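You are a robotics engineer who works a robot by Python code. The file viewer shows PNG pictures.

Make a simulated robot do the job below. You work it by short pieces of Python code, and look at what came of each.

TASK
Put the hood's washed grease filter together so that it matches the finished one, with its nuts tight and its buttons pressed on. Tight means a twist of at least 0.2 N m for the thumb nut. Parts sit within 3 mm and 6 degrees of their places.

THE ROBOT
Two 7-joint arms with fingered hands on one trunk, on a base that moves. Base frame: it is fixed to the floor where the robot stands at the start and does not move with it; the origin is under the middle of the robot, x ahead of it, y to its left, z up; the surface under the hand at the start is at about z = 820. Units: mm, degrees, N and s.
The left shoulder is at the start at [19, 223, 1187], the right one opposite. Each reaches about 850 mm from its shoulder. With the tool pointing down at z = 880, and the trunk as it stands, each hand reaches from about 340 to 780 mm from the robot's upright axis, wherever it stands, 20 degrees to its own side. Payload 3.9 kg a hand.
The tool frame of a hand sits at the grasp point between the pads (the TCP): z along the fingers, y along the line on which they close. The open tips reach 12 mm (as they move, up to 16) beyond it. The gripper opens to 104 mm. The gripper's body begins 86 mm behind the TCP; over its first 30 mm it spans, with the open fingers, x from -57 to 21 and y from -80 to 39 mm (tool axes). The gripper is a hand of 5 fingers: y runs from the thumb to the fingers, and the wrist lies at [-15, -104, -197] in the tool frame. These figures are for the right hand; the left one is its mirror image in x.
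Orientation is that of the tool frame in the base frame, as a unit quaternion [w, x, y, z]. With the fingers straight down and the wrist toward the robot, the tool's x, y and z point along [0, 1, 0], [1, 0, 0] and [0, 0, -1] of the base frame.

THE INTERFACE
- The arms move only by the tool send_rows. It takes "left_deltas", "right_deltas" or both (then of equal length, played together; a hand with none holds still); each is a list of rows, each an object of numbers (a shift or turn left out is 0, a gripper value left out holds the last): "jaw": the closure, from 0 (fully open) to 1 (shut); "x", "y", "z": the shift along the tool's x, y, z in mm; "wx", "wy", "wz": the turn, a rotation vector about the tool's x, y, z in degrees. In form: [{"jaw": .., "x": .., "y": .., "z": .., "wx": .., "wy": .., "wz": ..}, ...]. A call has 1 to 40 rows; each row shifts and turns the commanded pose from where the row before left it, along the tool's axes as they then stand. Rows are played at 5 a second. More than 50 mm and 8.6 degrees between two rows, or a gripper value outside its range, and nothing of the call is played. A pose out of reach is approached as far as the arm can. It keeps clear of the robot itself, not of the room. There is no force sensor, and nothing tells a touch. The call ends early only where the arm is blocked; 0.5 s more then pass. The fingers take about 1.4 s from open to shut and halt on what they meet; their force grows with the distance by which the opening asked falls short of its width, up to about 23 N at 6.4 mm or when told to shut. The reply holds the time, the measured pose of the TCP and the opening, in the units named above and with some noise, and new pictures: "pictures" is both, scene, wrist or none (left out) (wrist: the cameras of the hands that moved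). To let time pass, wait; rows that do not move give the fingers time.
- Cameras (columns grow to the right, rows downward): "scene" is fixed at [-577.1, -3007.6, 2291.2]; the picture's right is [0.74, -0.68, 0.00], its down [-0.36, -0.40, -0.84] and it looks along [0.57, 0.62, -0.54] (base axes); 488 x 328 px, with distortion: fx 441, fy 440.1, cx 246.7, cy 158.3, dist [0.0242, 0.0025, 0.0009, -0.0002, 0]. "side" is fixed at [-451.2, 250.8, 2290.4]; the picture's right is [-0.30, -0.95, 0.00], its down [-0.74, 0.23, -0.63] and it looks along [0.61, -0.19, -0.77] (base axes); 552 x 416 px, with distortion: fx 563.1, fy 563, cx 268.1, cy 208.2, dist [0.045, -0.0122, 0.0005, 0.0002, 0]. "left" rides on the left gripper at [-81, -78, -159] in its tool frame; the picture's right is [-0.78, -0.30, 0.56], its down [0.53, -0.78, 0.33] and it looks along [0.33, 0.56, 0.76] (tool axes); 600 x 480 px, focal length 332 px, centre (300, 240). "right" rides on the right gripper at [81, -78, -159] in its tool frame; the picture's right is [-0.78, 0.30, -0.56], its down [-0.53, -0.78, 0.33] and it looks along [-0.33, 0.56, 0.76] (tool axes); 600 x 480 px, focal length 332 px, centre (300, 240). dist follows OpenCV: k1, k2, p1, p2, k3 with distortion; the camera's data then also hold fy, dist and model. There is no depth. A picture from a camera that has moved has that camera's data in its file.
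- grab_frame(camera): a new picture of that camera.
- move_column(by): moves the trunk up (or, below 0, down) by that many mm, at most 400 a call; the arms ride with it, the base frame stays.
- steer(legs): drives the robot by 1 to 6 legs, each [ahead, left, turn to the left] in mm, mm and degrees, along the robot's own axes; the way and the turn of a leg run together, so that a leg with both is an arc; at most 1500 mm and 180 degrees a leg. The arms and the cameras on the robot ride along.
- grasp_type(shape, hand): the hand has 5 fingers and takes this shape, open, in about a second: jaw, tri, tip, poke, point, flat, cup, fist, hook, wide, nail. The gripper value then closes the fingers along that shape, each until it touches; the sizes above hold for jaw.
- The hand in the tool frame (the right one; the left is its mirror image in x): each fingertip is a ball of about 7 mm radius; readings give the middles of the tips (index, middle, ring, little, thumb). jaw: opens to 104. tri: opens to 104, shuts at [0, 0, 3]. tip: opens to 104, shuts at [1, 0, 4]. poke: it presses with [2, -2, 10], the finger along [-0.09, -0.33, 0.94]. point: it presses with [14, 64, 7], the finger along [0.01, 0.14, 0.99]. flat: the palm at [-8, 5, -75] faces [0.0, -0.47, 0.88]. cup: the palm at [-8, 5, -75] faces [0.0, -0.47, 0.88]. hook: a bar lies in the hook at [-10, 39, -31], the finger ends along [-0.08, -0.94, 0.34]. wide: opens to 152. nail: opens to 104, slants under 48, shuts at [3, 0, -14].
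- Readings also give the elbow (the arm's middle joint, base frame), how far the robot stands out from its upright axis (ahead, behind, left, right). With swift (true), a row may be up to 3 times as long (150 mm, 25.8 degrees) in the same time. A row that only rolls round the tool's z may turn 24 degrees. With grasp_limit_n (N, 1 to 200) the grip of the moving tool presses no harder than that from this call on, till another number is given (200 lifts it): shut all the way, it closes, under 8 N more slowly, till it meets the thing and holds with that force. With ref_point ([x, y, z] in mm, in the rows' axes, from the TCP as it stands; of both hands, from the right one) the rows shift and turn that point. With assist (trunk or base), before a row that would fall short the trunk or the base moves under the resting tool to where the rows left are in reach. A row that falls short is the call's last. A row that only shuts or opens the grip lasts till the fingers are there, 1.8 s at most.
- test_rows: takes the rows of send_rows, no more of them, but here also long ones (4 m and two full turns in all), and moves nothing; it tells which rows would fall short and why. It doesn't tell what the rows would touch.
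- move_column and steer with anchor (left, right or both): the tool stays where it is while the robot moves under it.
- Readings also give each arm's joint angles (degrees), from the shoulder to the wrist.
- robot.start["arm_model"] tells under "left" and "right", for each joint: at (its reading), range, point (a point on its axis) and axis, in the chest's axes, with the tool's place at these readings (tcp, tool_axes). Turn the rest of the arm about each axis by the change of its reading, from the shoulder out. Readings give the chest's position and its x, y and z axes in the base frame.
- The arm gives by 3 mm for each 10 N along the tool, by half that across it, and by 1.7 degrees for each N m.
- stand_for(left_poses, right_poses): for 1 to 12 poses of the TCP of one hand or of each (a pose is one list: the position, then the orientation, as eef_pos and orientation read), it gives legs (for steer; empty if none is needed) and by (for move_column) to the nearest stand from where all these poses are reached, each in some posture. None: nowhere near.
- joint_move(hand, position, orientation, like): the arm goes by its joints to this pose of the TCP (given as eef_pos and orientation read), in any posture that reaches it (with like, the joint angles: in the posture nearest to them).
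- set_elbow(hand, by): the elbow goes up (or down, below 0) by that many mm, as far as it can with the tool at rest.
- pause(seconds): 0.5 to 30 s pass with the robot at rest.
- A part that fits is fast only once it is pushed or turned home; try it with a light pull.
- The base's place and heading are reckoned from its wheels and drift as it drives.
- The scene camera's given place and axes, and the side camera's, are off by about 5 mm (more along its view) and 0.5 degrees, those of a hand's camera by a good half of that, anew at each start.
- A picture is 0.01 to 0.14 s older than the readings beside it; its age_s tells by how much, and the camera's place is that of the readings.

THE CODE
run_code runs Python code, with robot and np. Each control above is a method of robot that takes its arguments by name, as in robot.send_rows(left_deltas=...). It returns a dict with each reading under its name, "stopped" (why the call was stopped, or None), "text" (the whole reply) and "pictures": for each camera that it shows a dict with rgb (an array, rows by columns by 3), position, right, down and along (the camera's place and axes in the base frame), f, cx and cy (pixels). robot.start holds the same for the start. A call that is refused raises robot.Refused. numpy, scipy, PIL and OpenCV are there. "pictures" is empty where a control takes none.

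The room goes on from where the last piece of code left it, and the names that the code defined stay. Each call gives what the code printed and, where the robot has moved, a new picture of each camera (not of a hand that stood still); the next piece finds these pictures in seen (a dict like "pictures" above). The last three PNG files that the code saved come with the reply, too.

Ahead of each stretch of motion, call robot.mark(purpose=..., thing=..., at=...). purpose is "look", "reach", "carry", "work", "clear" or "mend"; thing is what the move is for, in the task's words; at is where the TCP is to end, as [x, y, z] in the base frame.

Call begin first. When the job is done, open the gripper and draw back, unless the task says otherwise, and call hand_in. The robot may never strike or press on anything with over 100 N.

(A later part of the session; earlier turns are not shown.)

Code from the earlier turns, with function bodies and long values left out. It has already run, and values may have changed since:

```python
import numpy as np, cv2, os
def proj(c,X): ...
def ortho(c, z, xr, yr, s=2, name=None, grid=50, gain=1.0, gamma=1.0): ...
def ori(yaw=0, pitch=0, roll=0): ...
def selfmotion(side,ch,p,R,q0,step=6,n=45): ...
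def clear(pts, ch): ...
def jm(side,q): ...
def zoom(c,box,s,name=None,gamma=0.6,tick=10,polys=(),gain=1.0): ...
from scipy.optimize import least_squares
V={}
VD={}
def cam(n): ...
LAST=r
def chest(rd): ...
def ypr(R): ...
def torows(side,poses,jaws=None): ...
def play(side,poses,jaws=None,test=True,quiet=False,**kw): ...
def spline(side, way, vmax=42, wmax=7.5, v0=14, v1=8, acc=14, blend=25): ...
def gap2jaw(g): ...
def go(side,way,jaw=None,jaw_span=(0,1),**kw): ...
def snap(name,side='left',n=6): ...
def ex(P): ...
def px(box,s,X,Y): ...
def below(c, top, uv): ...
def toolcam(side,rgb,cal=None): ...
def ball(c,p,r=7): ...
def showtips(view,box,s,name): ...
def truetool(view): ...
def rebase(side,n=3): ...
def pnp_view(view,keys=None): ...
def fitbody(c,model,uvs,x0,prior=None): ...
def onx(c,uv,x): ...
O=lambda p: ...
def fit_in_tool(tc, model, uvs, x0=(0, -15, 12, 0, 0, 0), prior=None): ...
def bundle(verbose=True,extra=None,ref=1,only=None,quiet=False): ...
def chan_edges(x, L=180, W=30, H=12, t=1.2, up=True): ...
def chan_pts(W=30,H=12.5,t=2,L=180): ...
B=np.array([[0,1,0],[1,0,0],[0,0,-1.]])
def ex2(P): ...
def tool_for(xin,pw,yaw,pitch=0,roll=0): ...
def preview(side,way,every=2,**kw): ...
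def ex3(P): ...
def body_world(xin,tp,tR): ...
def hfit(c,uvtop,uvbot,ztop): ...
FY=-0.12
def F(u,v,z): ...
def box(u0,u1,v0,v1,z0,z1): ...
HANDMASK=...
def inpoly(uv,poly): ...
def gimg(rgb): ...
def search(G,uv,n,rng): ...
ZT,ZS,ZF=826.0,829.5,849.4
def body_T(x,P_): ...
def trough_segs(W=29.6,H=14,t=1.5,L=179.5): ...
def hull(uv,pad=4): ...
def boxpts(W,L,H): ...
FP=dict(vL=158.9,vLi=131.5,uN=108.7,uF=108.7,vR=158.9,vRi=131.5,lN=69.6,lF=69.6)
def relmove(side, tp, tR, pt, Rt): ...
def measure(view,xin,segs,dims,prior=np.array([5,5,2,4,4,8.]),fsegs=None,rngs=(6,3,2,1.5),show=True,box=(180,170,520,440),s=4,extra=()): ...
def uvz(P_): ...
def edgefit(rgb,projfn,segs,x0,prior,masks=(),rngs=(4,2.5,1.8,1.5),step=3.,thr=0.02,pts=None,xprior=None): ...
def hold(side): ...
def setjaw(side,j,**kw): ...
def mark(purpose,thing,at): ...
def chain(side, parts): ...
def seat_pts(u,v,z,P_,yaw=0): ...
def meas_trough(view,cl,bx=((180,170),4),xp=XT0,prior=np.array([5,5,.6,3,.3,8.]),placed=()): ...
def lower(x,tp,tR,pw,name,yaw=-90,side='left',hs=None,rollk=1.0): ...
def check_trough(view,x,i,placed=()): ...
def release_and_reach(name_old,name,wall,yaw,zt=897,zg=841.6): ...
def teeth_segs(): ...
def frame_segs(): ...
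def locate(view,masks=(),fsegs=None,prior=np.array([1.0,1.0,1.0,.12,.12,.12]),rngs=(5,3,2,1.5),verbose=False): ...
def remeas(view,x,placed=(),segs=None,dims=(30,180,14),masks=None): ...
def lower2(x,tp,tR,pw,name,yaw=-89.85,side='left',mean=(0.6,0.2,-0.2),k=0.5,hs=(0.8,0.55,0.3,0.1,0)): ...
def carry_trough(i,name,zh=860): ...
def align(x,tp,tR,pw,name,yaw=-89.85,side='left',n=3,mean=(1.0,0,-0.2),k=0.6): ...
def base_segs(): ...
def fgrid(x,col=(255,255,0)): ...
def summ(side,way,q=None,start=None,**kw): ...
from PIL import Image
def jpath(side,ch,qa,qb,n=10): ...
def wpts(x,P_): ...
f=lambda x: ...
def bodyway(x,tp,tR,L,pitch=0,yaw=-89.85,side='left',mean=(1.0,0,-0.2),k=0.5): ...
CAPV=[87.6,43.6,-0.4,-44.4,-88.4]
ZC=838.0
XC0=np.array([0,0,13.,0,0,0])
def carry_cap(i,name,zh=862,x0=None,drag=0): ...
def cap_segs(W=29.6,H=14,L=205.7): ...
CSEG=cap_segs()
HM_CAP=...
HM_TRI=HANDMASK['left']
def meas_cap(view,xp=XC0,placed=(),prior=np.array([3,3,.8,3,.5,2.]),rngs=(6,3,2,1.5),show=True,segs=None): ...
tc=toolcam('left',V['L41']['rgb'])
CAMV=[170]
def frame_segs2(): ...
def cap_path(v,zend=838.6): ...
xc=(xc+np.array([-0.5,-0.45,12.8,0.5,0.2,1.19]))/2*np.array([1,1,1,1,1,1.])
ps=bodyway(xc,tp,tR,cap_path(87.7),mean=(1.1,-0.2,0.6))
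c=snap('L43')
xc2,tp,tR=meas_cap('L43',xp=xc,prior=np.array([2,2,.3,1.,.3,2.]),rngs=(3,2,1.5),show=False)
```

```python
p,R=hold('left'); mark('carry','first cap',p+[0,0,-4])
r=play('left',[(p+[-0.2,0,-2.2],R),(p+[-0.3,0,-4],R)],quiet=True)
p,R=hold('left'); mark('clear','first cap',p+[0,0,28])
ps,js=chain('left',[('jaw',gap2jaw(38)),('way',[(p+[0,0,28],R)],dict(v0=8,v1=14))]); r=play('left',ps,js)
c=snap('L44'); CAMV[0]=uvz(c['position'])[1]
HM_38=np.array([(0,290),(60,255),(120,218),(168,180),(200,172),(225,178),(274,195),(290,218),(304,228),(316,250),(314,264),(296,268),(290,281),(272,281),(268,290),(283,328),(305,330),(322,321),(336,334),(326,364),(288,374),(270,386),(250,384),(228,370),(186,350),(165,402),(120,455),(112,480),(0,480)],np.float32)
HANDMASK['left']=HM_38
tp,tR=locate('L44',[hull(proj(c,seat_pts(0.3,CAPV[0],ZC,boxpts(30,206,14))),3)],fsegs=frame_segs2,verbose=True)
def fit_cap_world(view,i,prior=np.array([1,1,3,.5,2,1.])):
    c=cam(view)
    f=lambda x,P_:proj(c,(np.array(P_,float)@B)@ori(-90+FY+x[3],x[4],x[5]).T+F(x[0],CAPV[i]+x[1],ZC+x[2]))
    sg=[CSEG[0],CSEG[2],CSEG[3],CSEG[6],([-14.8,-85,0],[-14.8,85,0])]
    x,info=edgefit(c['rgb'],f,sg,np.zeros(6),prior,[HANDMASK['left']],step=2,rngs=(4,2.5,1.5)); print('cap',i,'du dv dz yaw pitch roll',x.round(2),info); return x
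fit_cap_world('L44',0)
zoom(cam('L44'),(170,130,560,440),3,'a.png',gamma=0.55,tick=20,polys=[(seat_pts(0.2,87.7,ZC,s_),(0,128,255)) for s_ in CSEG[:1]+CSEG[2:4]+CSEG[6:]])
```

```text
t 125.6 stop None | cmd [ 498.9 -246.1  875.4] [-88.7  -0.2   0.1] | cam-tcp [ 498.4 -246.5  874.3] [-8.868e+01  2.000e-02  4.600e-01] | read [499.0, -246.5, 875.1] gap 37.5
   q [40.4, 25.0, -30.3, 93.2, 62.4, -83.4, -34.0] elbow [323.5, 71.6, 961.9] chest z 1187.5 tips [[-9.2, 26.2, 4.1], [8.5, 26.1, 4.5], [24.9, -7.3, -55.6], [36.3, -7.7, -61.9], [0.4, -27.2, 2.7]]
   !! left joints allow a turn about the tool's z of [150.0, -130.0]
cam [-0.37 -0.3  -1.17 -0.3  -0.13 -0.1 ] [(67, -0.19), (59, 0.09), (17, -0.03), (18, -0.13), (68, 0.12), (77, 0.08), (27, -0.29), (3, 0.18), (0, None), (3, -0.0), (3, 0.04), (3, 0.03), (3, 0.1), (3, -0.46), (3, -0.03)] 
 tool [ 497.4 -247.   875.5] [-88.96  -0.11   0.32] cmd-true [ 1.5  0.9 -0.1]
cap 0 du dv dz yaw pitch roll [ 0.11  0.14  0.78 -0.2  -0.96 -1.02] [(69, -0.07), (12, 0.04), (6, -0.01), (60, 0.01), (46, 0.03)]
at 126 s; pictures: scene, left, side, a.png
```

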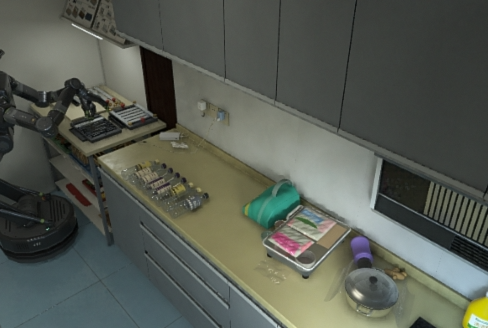

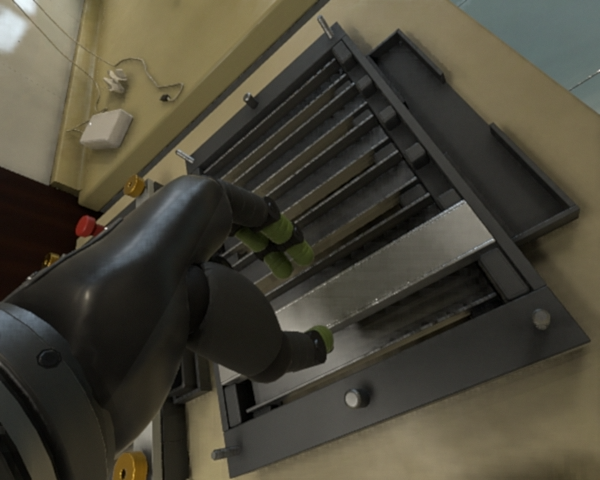

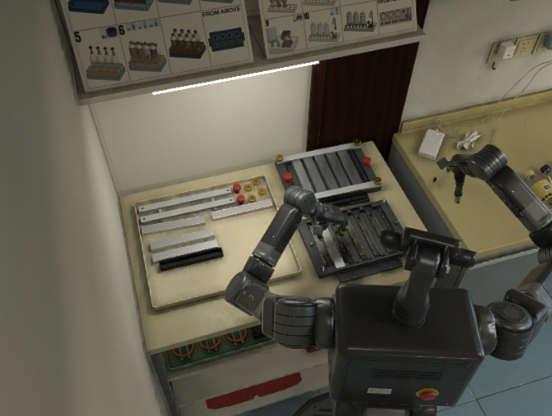

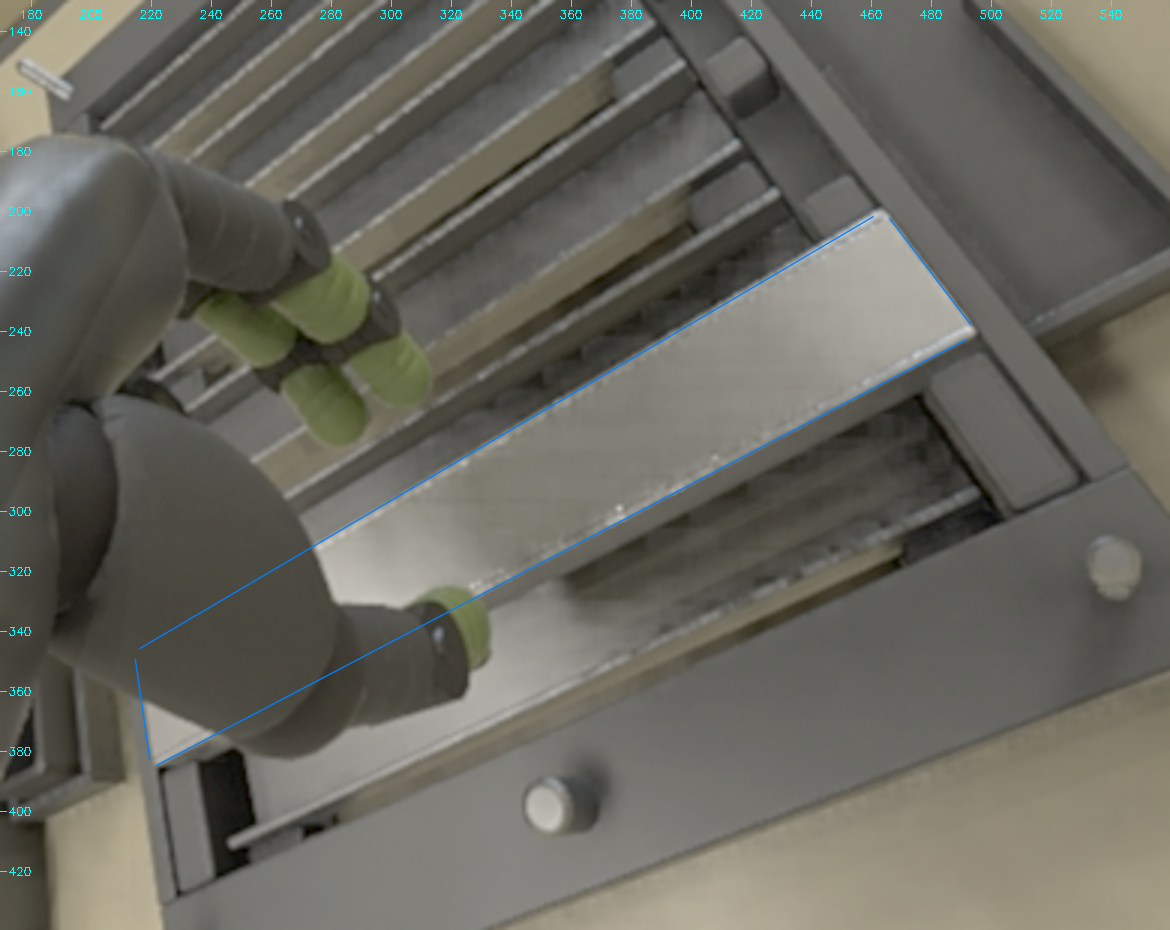

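```python
a=zoom(cam('L33'),(320,170,400,250),7,None,gamma=0.45,tick=10)
b=zoom(cam('L34'),(370,80,450,160),7,None,gamma=0.45,tick=10)
d=zoom(cam('L39'),(345,60,425,140),7,None,gamma=0.45,tick=10)
e=zoom(cam('L41'),(340,45,420,125),7,None,gamma=0.45,tick=10)
Image.fromarray(np.vstack([np.hstack([a,b]),np.hstack([d,e])])).save('a.png')
ortho(cam('L0'),848,(520,700),(60,330),4,'b.png',grid=20,gamma=0.5)
ortho(cam('L27'),848,(520,700),(60,330),4,'c.png',grid=20,gamma=0.5);
```

```text
at 126 s; pictures: a.png, b.png, c.png
```

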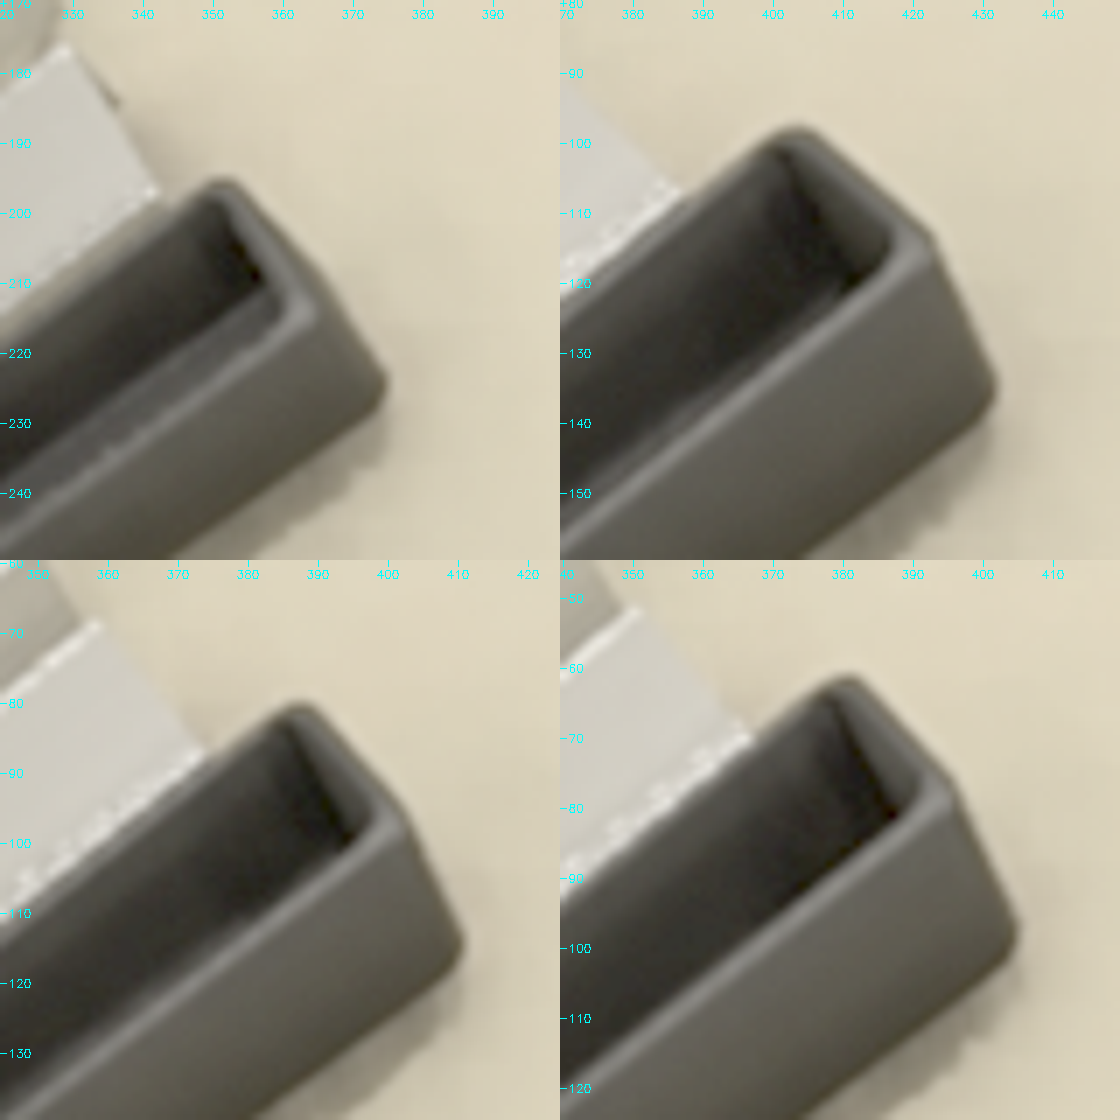

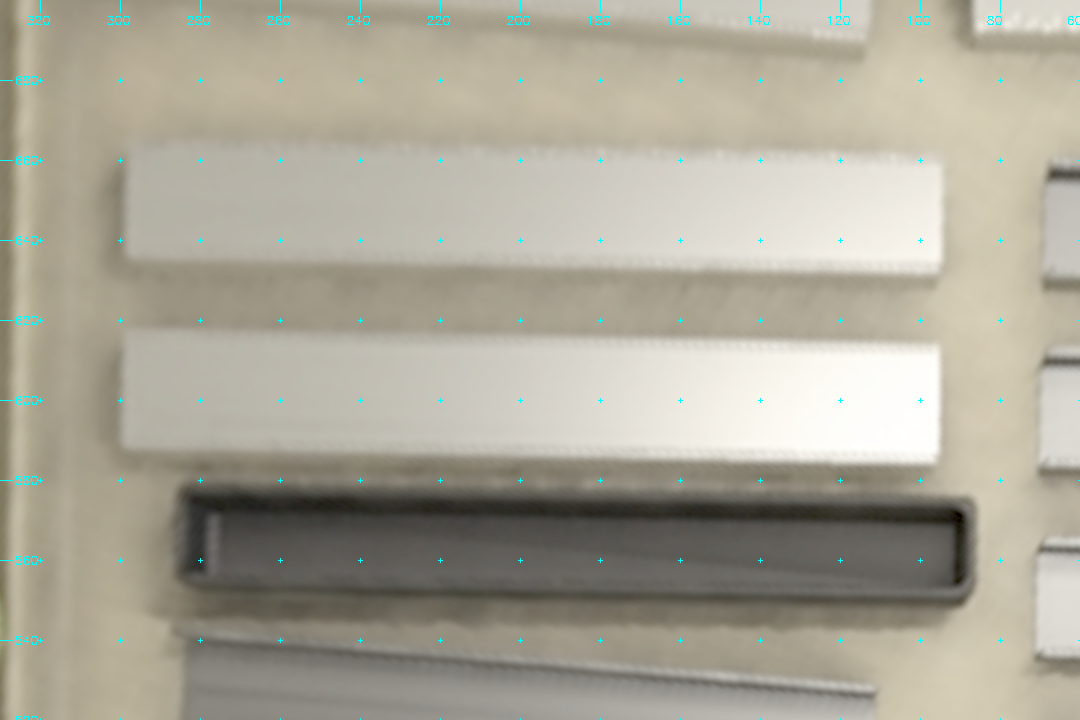

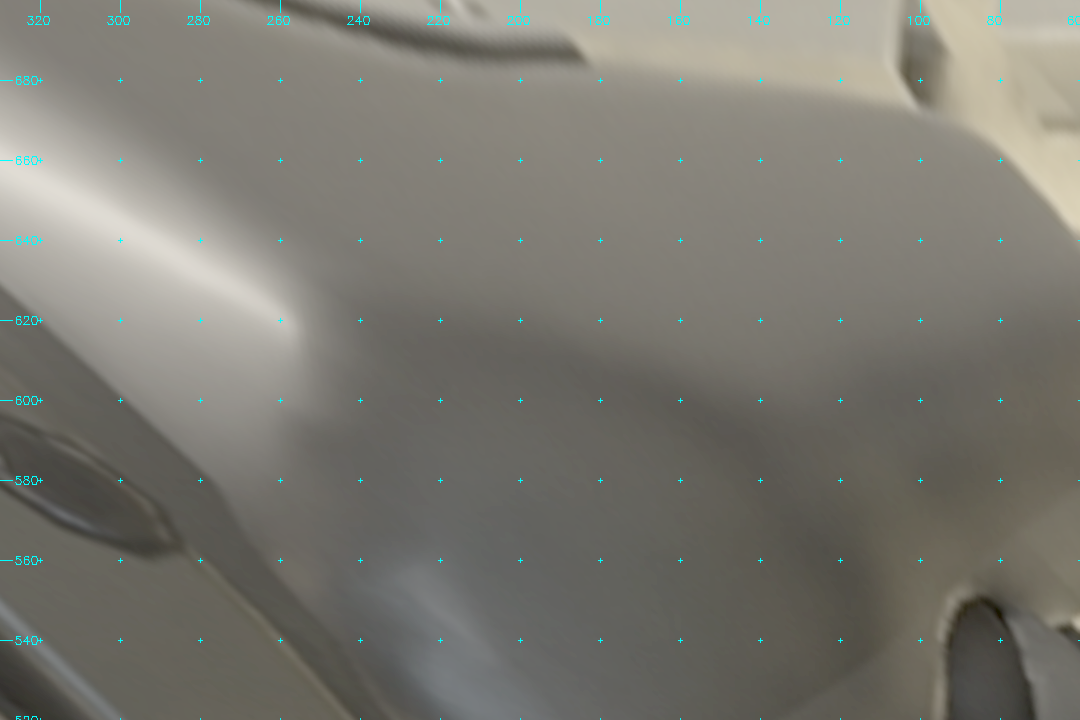

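```python
def dt_segs(W,H,L,t=2.0):
    l=L/2
    return [([W/2,-l+6,H],[W/2,l-6,H]),([-W/2,-l+6,H],[-W/2,l-6,H]),([-W/2,-l+6,0],[-W/2,l-6,0]),([-W/2+5,-l,H],[W/2-5,-l,H]),([-W/2+5,l,H],[W/2-5,l,H])]
views=['L0','L33','L34','L39','L41']
masks={'L0':[], 'L33':[HM_TRI],'L34':[HM_TRI],'L39':[HM_38],'L41':[HM_CAP]}
# unit model: a,l,h scaled
unit=dt_segs(24,22,198)
def dproj(x,P_,c):
    P_=np.array(P_,float)*[x[4]/24,x[6]/198,x[5]/22]
    return proj(c,wpts(x[:4],P_))
x=np.array([565,186,828.5,-1,24,22,198.])
for rng in (5,3,2,1.5):
    data=[]
    for n in views:
        c=cam(n); G=gimg(c['rgb'])
        for i,(a,b) in enumerate(unit):
            a=np.array(a,float);b=np.array(b,float); k=max(4,int(np.linalg.norm(b-a)/4)); P_=a+(b-a)*((np.arange(k)+.5)/k)[:,None]; D=(b-a)/np.linalg.norm(b-a)
            uv=dproj(x,P_,c); t=dproj(x,P_+D,c)-uv; t/=np.linalg.norm(t,axis=1,keepdims=True); nn=np.stack([-t[:,1],t[:,0]],1)
            ok=(uv[:,0]>4)&(uv[:,0]<595)&(uv[:,1]>4)&(uv[:,1]<475)
            for m in masks[n]: ok&=~inpoly(uv,m)
            if i==1 and n=='L0': continue
            off,g=search(G,uv,nn,rng); ok&=g>0.02
            if ok.any(): data.append((n,i,c,P_[ok],(uv+off[:,None]*nn)[ok],nn[ok]))
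    f=lambda y:np.r_[np.concatenate([((dproj(y,P_,c)-T)*nn).sum(1)/np.sqrt(len(P_)) for n,i,c,P_,T,nn in data]),(y[2]-828.7)/2]
    x=least_squares(f,x,loss='soft_l1').x
print(x.round(2)); print([(n,i,round(float(np.median(((dproj(x,P_,c)-T)*nn).sum(1))),1)) for n,i,c,P_,T,nn in data]); XDT=x.copy()
ims=[zoom(cam(n),bx,5,None,gamma=0.45,tick=10,polys=[(wpts(x[:4],s_),(255,0,0)) for s_ in dt_segs(*x[4:7])]) for n,bx in (('L33',(280,170,400,280)),('L41',(300,50,420,160)))]
Image.fromarray(np.hstack(ims)).save('a.png')
# cap size from the seated one
c=cam('L44')
def cf(x,P_):
    P_=np.array(P_,float)*[x[3]/29.6,x[5]/205.7,x[4]/14]
    return proj(c,seat_pts(x[0],87.7+x[1],ZC+x[2],P_,x[6]))
sg=[CSEG[0],CSEG[2],CSEG[3],CSEG[6],([-14.8,-85,0],[-14.8,85,0])]
print(edgefit(c['rgb'],cf,sg,np.array([0,0,0,29.6,14,205.7,0]),np.array([1,1,1,1,1,1,.5]),[HM_38],step=2,rngs=(3,2,1.5)))
```

```text
[564.16 184.6  830.36  -0.87  21.81  22.75 197.  ]
[('L0', 0, 0.5), ('L0', 2, 0.7), ('L0', 3, 0.7), ('L0', 4, -0.0), ('L33', 0, 0.4), ('L33', 1, 0.1), ('L33', 2, 0.4), ('L33', 3, -0.9), ('L34', 0, -0.8), ('L34', 1, -0.6), ('L34', 2, -0.8), ('L34', 3, 0.2), ('L39', 0, -0.4), ('L39', 1, 0.3), ('L39', 2, 0.1), ('L41', 0, 0.5), ('L41', 1, 0.2), ('L41', 2, -0.0), ('L41', 3, -0.0)]
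(array([-5.59119637e-02, -3.81963291e-01, -4.93095348e-02,  3.01549108e+01,
        1.34389226e+01,  2.05498984e+02,  1.65286444e-01]), [(70, -0.09), (12, -0.02), (6, 0.01), (60, 0.04), (45, -0.02)])
at 126 s; pictures: a.png
```

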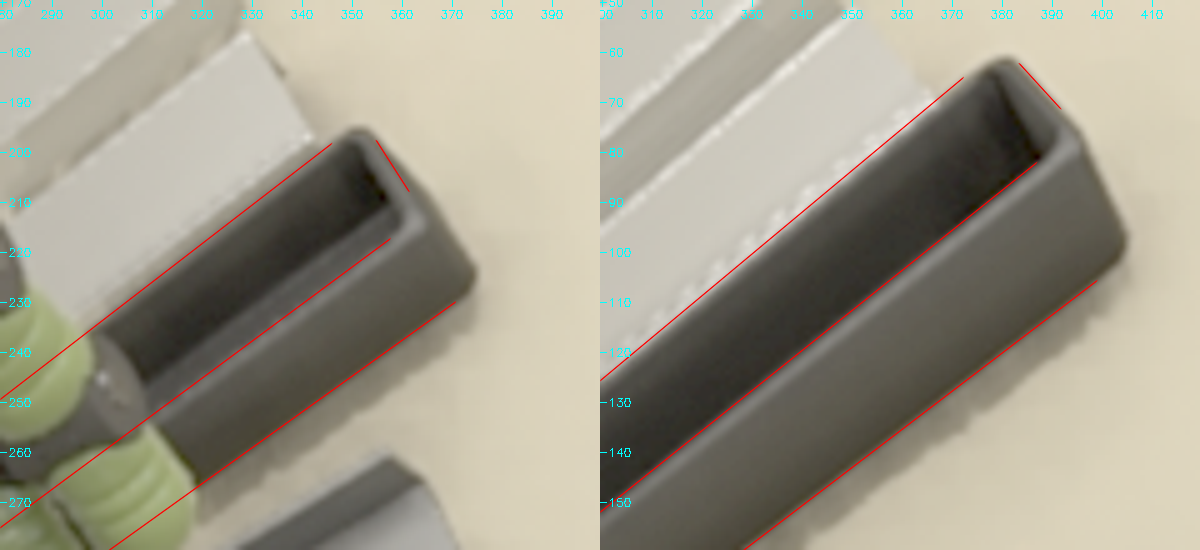

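```python
ims=[ortho(cam(n),838,(340,405),(-450,-215),4.5,None,grid=10,gamma=0.45) for n in ['L44','L35','L12','L20']]
Image.fromarray(np.vstack(ims)).save('a.png')
ims=[ortho(cam(n),838,(620,720),(-470,-215),4,None,grid=20,gamma=0.45) for n in ['L1','R1','L38']]
Image.fromarray(np.vstack(ims)).save('b.png')
zoom(cam('L44'),(360,20,600,260),4.5,'c.png',gamma=0.45,tick=20);
```

```text
at 126 s; pictures: a.png, b.png, c.png
```

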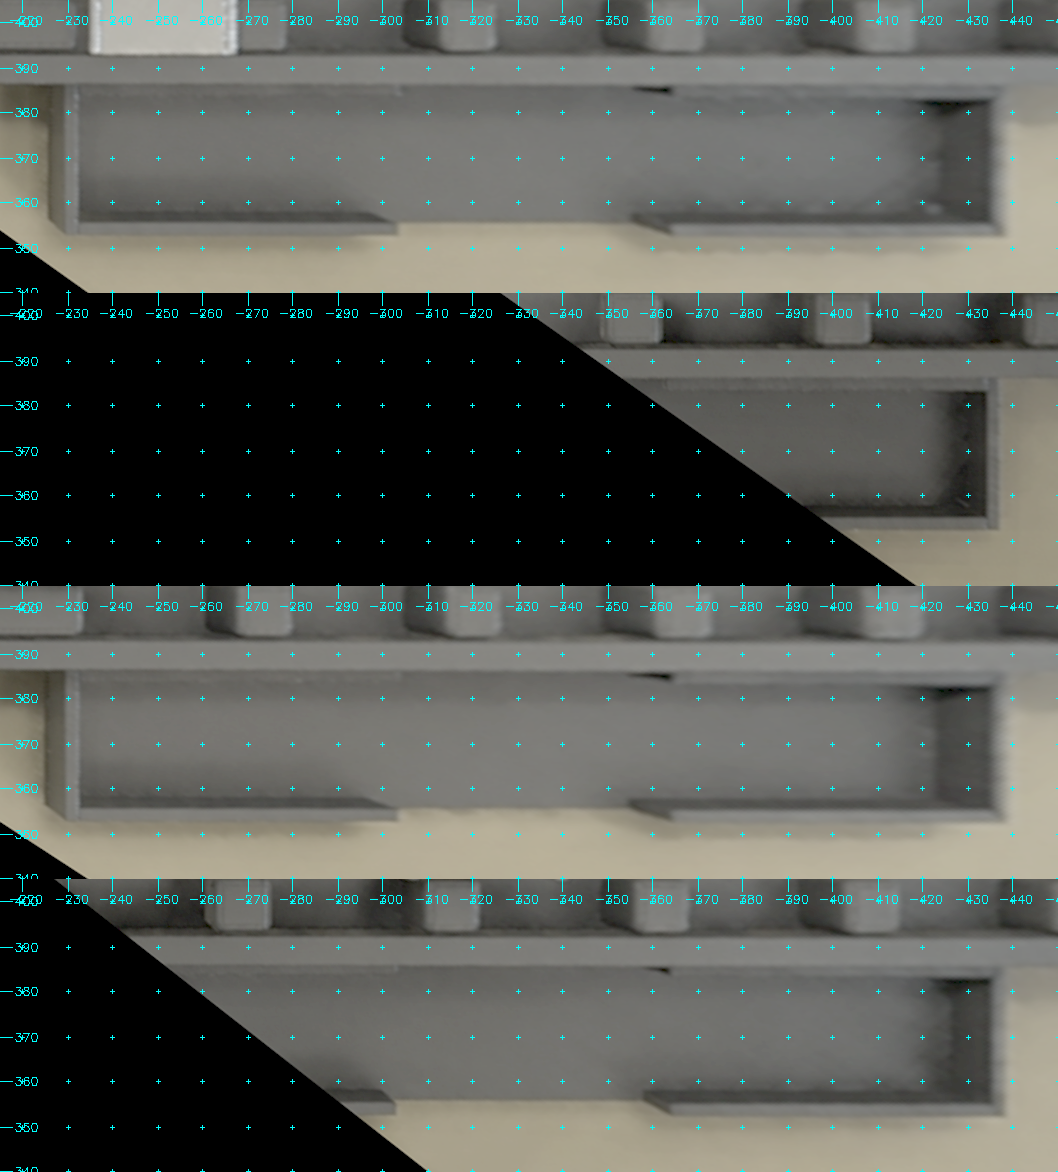

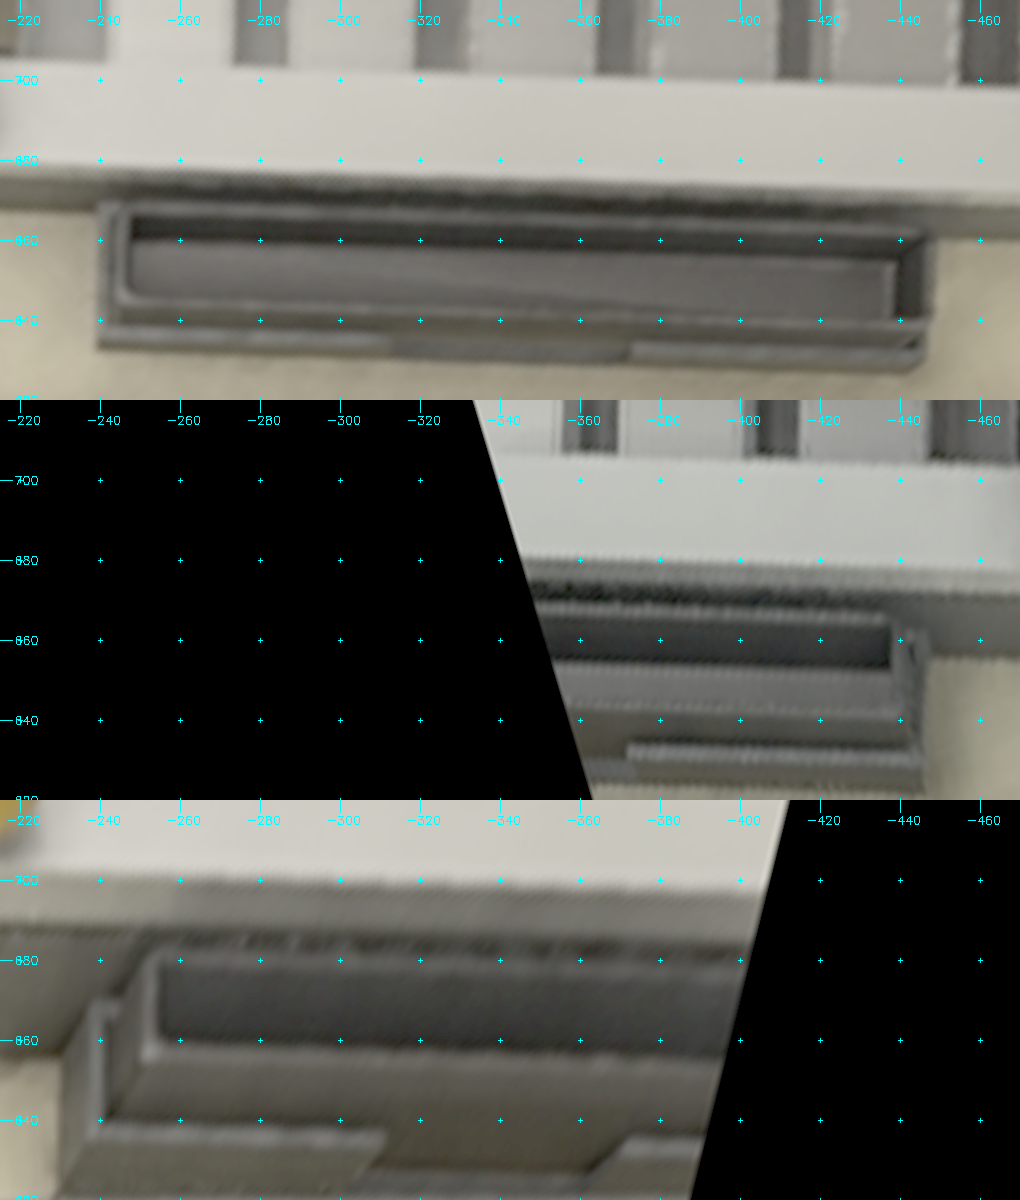

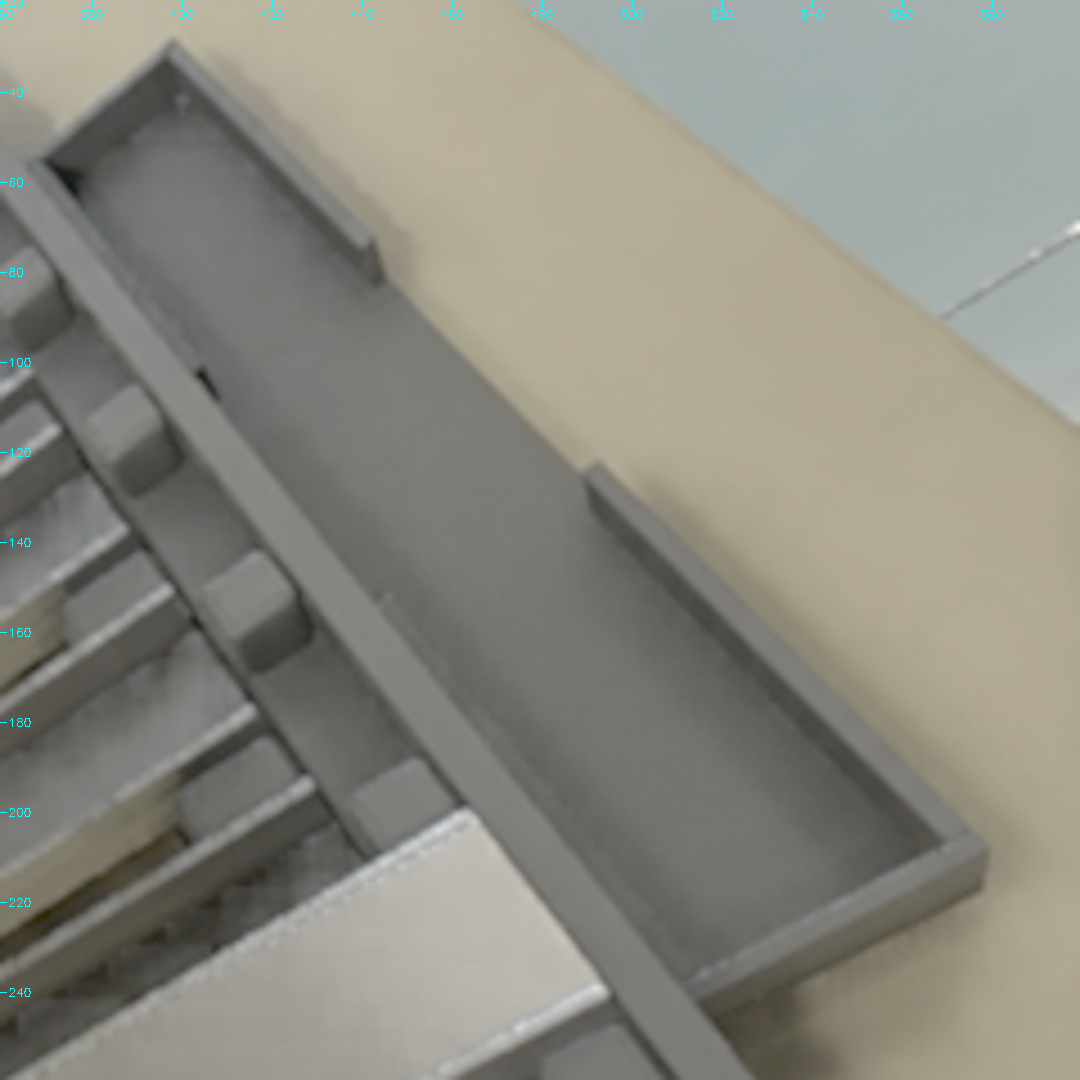

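```python
p,R=hold('left'); gD=np.array([562.0,186.3,853.0]); RgD=ori(-0.9,-3); hD=np.array([370,-333,862.])
way1=[(np.r_[p[:2],905],R),(np.r_[gD[:2],905],RgD),(gD,RgD)]
q1,e1=summ('left',way1)
way2=[(np.r_[gD[:2],915],RgD),(np.r_[hD[:2]+[20,60],915],ori(-0.1,-3)),(np.r_[hD[:2],885],ori(-0.1,-3)),(hD,ori(-0.1,-3))]
q2,e2=summ('left',way2,q=q1,start=e1)
ps=spline('left',way1+way2,vmax=70,wmax=15,v0=60,v1=60,blend=1); print(len(ps))
print(robot.test_rows(left_deltas=torows('left',ps,None))['text'])
for q,pts in selfmotion('left',chest(LAST),hD,ori(0,-3),q2):
    if jm('left',q)>-3: print(q.round(),pts[3].round(),np.round(clear(pts,chest(LAST))),round(jm('left',q)))
```

```text
rows 16 max y 265.0 end [158. 254. 969.] clear wall,table,chest [ 45.  52. 100.] jm 29.0 err 0.0 [ -7.  47.  24. 102.  41. -68.  12.]
rows 18 max y 263.0 end [163. -84. 884.] clear wall,table,chest [ 47.  17. -26.] jm 0.0 err 0.0 [  18.  -10.  -45.  109.  -33. -107.   50.]
17
every row is in reach
left fingertips at the last pose, as now bent (base frame): [[396.0, -343.0, 858.0], [396.0, -326.0, 858.0], [360.0, -309.0, 916.0], [358.0, -298.0, 922.0], [343.0, -334.0, 856.0]]
[ 125.  -24. -146.  109.   74.  -50.  155.] [ 280. -205. 1333.] [337. 144.   3.] -1
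[ 123.  -21. -144.  109.   72.  -54.  154.] [ 296. -195. 1327.] [335. 144.  10.] 2
[ 120.  -18. -142.  109.   71.  -57.  152.] [ 310. -184. 1320.] [333. 144.  16.] 5
[ 118.  -16. -140.  109.   69.  -61.  151.] [ 324. -174. 1311.] [330. 144.  23.] 7
[ 116.  -13. -138.  109.   67.  -65.  149.] [ 337. -164. 1301.] [328. 144.  30.] 9
[ 113.  -10. -136.  109.   65.  -68.  147.] [ 349. -153. 1290.] [326. 144.  37.] 11
[ 111.   -8. -133.  109.   64.  -71.  146.] [ 360. -143. 1278.] [324. 144.  44.] 14
[ 108.   -6. -131.  109.   62.  -75.  144.] [ 369. -133. 1265.] [322. 144.  50.] 16
[ 105.   -3. -128.  109.   60.  -78.  142.] [ 378. -124. 1251.] [320. 144.  56.] 19
[ 103.   -1. -126.  109.   58.  -81.  140.] [ 385. -114. 1237.] [319. 144.  62.] 21
[ 100.    1. -123.  109.   56.  -84.  138.] [ 391. -105. 1222.] [317. 144.  67.] 24
[  97.    2. -120.  109.   54.  -87.  136.] [ 395.  -97. 1206.] [315. 144.  71.] 25
[  94.    4. -117.  109.   51.  -90.  134.] [ 399.  -89. 1190.] [314. 144.  74.] 25
[  91.    5. -115.  109.   49.  -93.  132.] [ 401.  -82. 1175.] [312. 144.  77.] 22
[  88.    7. -112.  109.   47.  -95.  129.] [ 402.  -75. 1159.] [311. 144.  79.] 20
[  85.    8. -109.  109.   44.  -98.  127.] [ 402.  -68. 1143.] [309. 144.  81.] 17
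[  82.    9. -106.  109.   42. -100.  124.] [ 401.  -63. 1127.] [308. 144.  82.] 15
[  79.    9. -103.  109.   39. -102.  122.] [ 399.  -57. 1111.] [307. 144.  82.] 13
[  76.   10. -100.  109.   37. -104.  119.] [ 396.  -53. 1095.] [306. 144.  82.] 11
[  73.   10.  -97.  109.   34. -106.  117.] [ 392.  -49. 1080.] [305. 144.  81.] 9
[  70.   11.  -94.  109.   31. -108.  114.] [ 387.  -45. 1065.] [305. 142.  79.] 7
[  67.   11.  -92.  109.   28. -109.  111.] [ 381.  -42. 1051.] [304. 136.  77.] 6
[  64.   11.  -89.  109.   25. -111.  108.] [ 375.  -40. 1037.] [304. 122.  75.] 4
[  61.   11.  -86.  109.   22. -112.  105.] [ 368.  -38. 1023.] [303. 108.  72.] 3
[  58.   11.  -83.  109.   19. -113.  102.] [ 360.  -37. 1010.] [303.  95.  68.] 2
[  56.   10.  -81.  109.   16. -114.   99.] [351. -36. 998.] [303.  83.  64.] 1
[  53.   10.  -78.  109.   13. -115.   96.] [342. -36. 985.] [303.  70.  60.] 0
[  50.    9.  -75.  109.    9. -115.   92.] [333. -36. 974.] [303.  59.  56.] 0
[  47.    8.  -73.  109.    6. -116.   89.] [322. -37. 963.] [303.  48.  51.] -1
[  45.    7.  -70.  109.    3. -116.   86.] [312. -38. 953.] [303.  38.  45.] -1
[  42.    6.  -68.  109.   -0. -116.   82.] [300. -39. 943.] [304.  28.  40.] -1
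[  40.    5.  -65.  109.   -4. -116.   79.] [289. -42. 934.] [304.  20.  34.] -1
[  37.    4.  -63.  109.   -7. -115.   76.] [276. -44. 925.] [305.  15.  28.] 0
[  35.    3.  -60.  109.  -10. -115.   73.] [264. -48. 917.] [305.  14.  21.] 0
[  32.    1.  -58.  109.  -14. -114.   69.] [250. -51. 910.] [306.  16.  15.] 1
[  30.   -0.  -56.  109.  -17. -114.   66.] [237. -55. 903.] [307.  22.   8.] 1
[  27.   -2.  -53.  109.  -20. -113.   63.] [223. -60. 898.] [308.  30.   2.] 2
[  25.   -4.  -51.  109.  -24. -111.   59.] [208. -65. 893.] [309.  41.  -4.] 4
[  23.   -6.  -49.  109.  -27. -110.   56.] [193. -71. 889.] [310.  53. -11.] 5
[  20.   -8.  -47.  109.  -30. -108.   53.] [178. -78. 886.] [311.  66. -17.] 7
[  18.  -10.  -45.  109.  -33. -107.   50.] [162. -85. 884.] [313.  76. -24.] 8
[  16.  -12.  -43.  109.  -36. -105.   47.] [147. -92. 883.] [314.  87. -32.] 10
[  14.  -15.  -41.  109.  -39. -103.   44.] [ 131. -100.  884.] [316.  95. -39.] 8
[  12.  -17.  -39.  109.  -42. -100.   42.] [ 115. -108.  885.] [317. 103. -47.] 6
[  9. -20. -37. 109. -44. -98.  39.] [ 100. -117.  888.] [319. 112. -55.] 3
[  7. -23. -35. 109. -47. -95.  36.] [  84. -127.  892.] [321. 117. -55.] 0
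[  5. -26. -33. 109. -49. -92.  34.] [  69. -136.  898.] [323. 123. -55.] -3
at 126 s; pictures: scene, side
```

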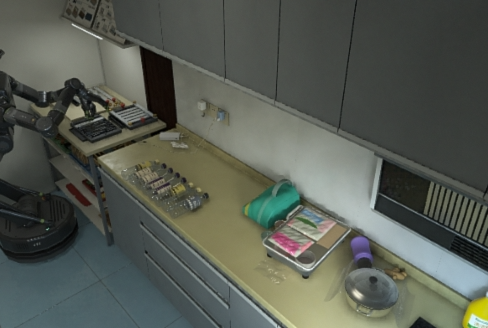

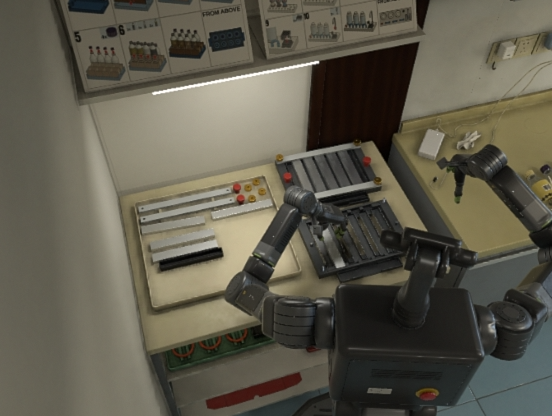

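```python
p,R=hold('left'); gD=np.array([562.0,186.3,853.0]); RgD=ori(-0.9,0); mark('reach','drip tray',gD)
r=go('left',[(np.r_[p[:2],902],R),(np.r_[gD[:2],902],RgD),(gD+[0,0,17],RgD)],jaw=gap2jaw(32),jaw_span=(0.3,0.7),v0=14,v1=6,acc=11,blend=20)
c=snap('L45')
tc=toolcam('left',V['L45']['rgb'])
zoom(c,(170,130,520,420),3,'a.png',gamma=0.5,tick=20,polys=[(wpts(XDT[:4],s_),(255,0,0)) for s_ in dt_segs(*XDT[4:7])])
ortho(c,852,(520,700),(60,330),4,'b.png',grid=20,gamma=0.5);
```

```text
t 129.8 stop None | cmd [562.  186.3 870. ] [-0.9  0.   0. ] | cam-tcp [562.2 183.2 869. ] [-0.94 -0.02 -0.03] | read [562.2, 185.0, 868.8] gap 31.7
   q [-4.0, 49.4, 23.0, 102.0, 42.9, -73.2, 13.1] elbow [172.7, 256.9, 978.3] chest z 1187.8 tips [[-9.2, 22.9, 4.4], [8.4, 23.2, 3.7], [24.9, -7.3, -55.6], [36.3, -7.7, -61.9], [0.0, -24.3, 3.5]]
   !! left joints allow a turn about the tool's z of [170.0, -80.0]
at 130 s; pictures: scene, left, side, a.png, b.png
```

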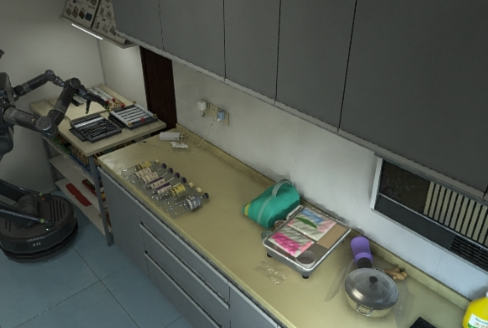

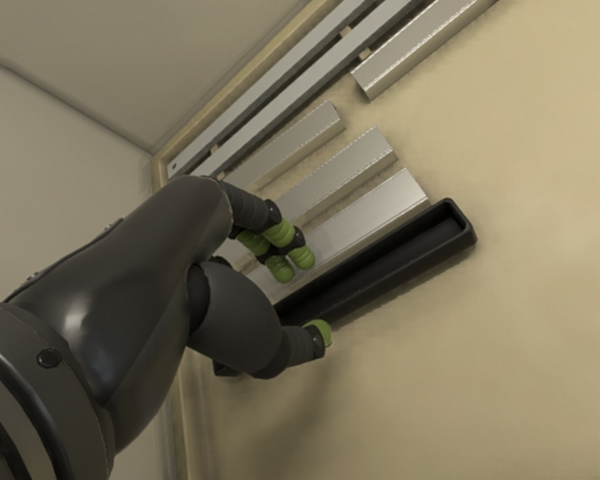

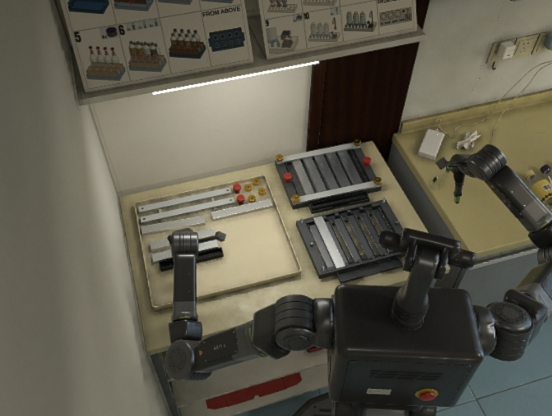

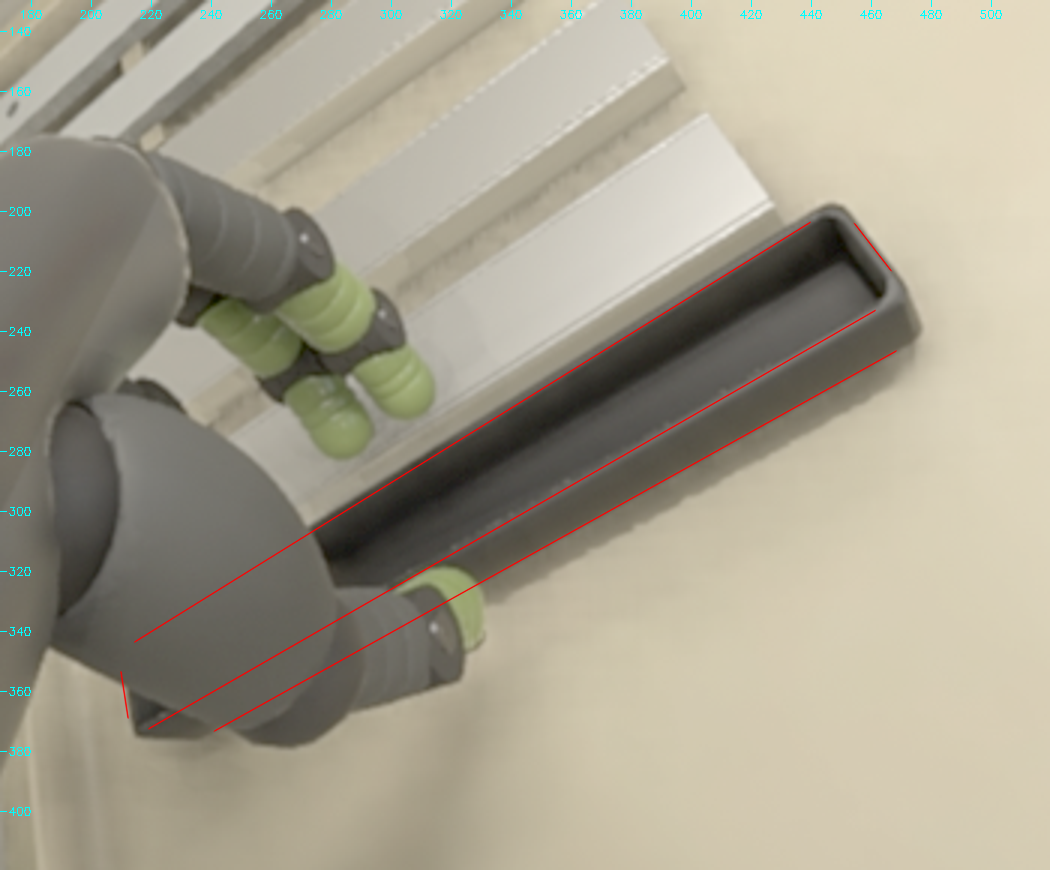

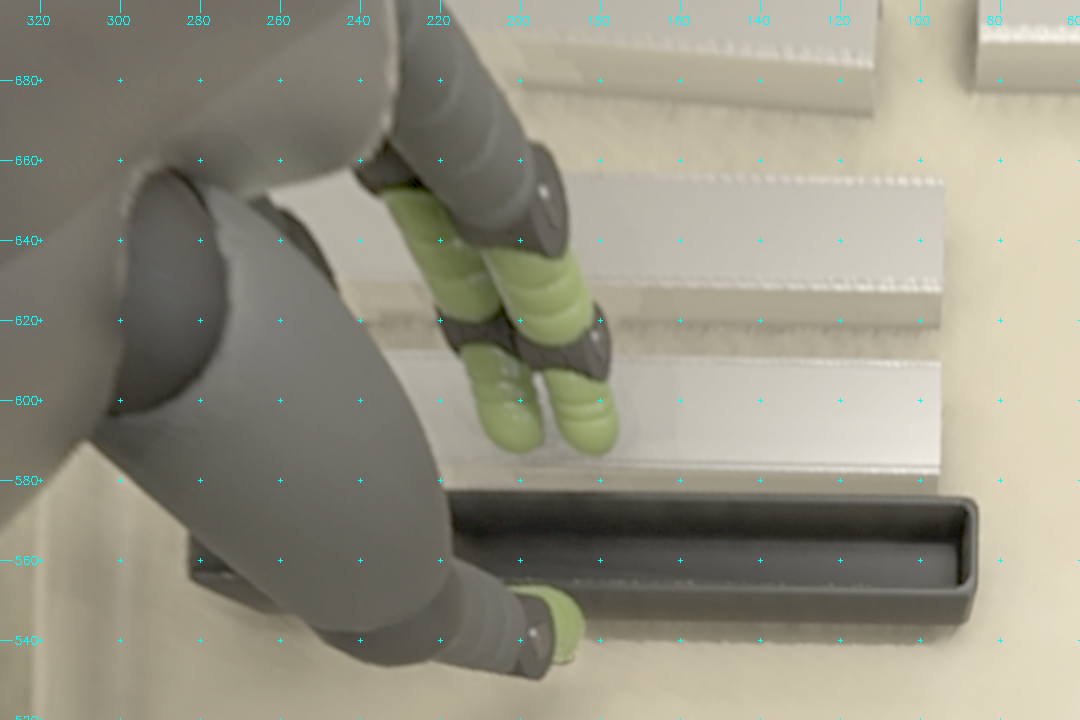

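```python
g=np.array([561.8,187.0,853.2]); mark('reach','drip tray',g)
r=go('left',[(g,RgD)],v0=7,v1=3,acc=3,quiet=True)
r=setjaw('left',1.0,grasp_limit_n=15)
c=snap('L46')
zoom(c,(170,130,520,420),3,'a.png',gamma=0.5,tick=20);
```

```text
t 132.2 stop None | cmd [561.8 187.  853.2] [-0.9  0.   0. ] | cam-tcp [562.4 184.5 853.4] [-0.97 -0.14 -0.05] | read [563.2, 185.4, 852.7] gap 20.3
   q [-4.6, 48.2, 22.3, 100.8, 42.0, -71.0, 12.3] elbow [168.7, 254.5, 969.0] chest z 1187.8 tips [[-9.6, 15.8, 3.8], [7.5, 17.4, 2.8], [24.1, -7.5, -61.3], [35.5, -7.0, -66.0], [-0.1, -18.9, 2.9]]
   !! left joints allow a turn about the tool's z of [170.0, -200.0]
at 132 s; pictures: scene, left, side, a.png
```

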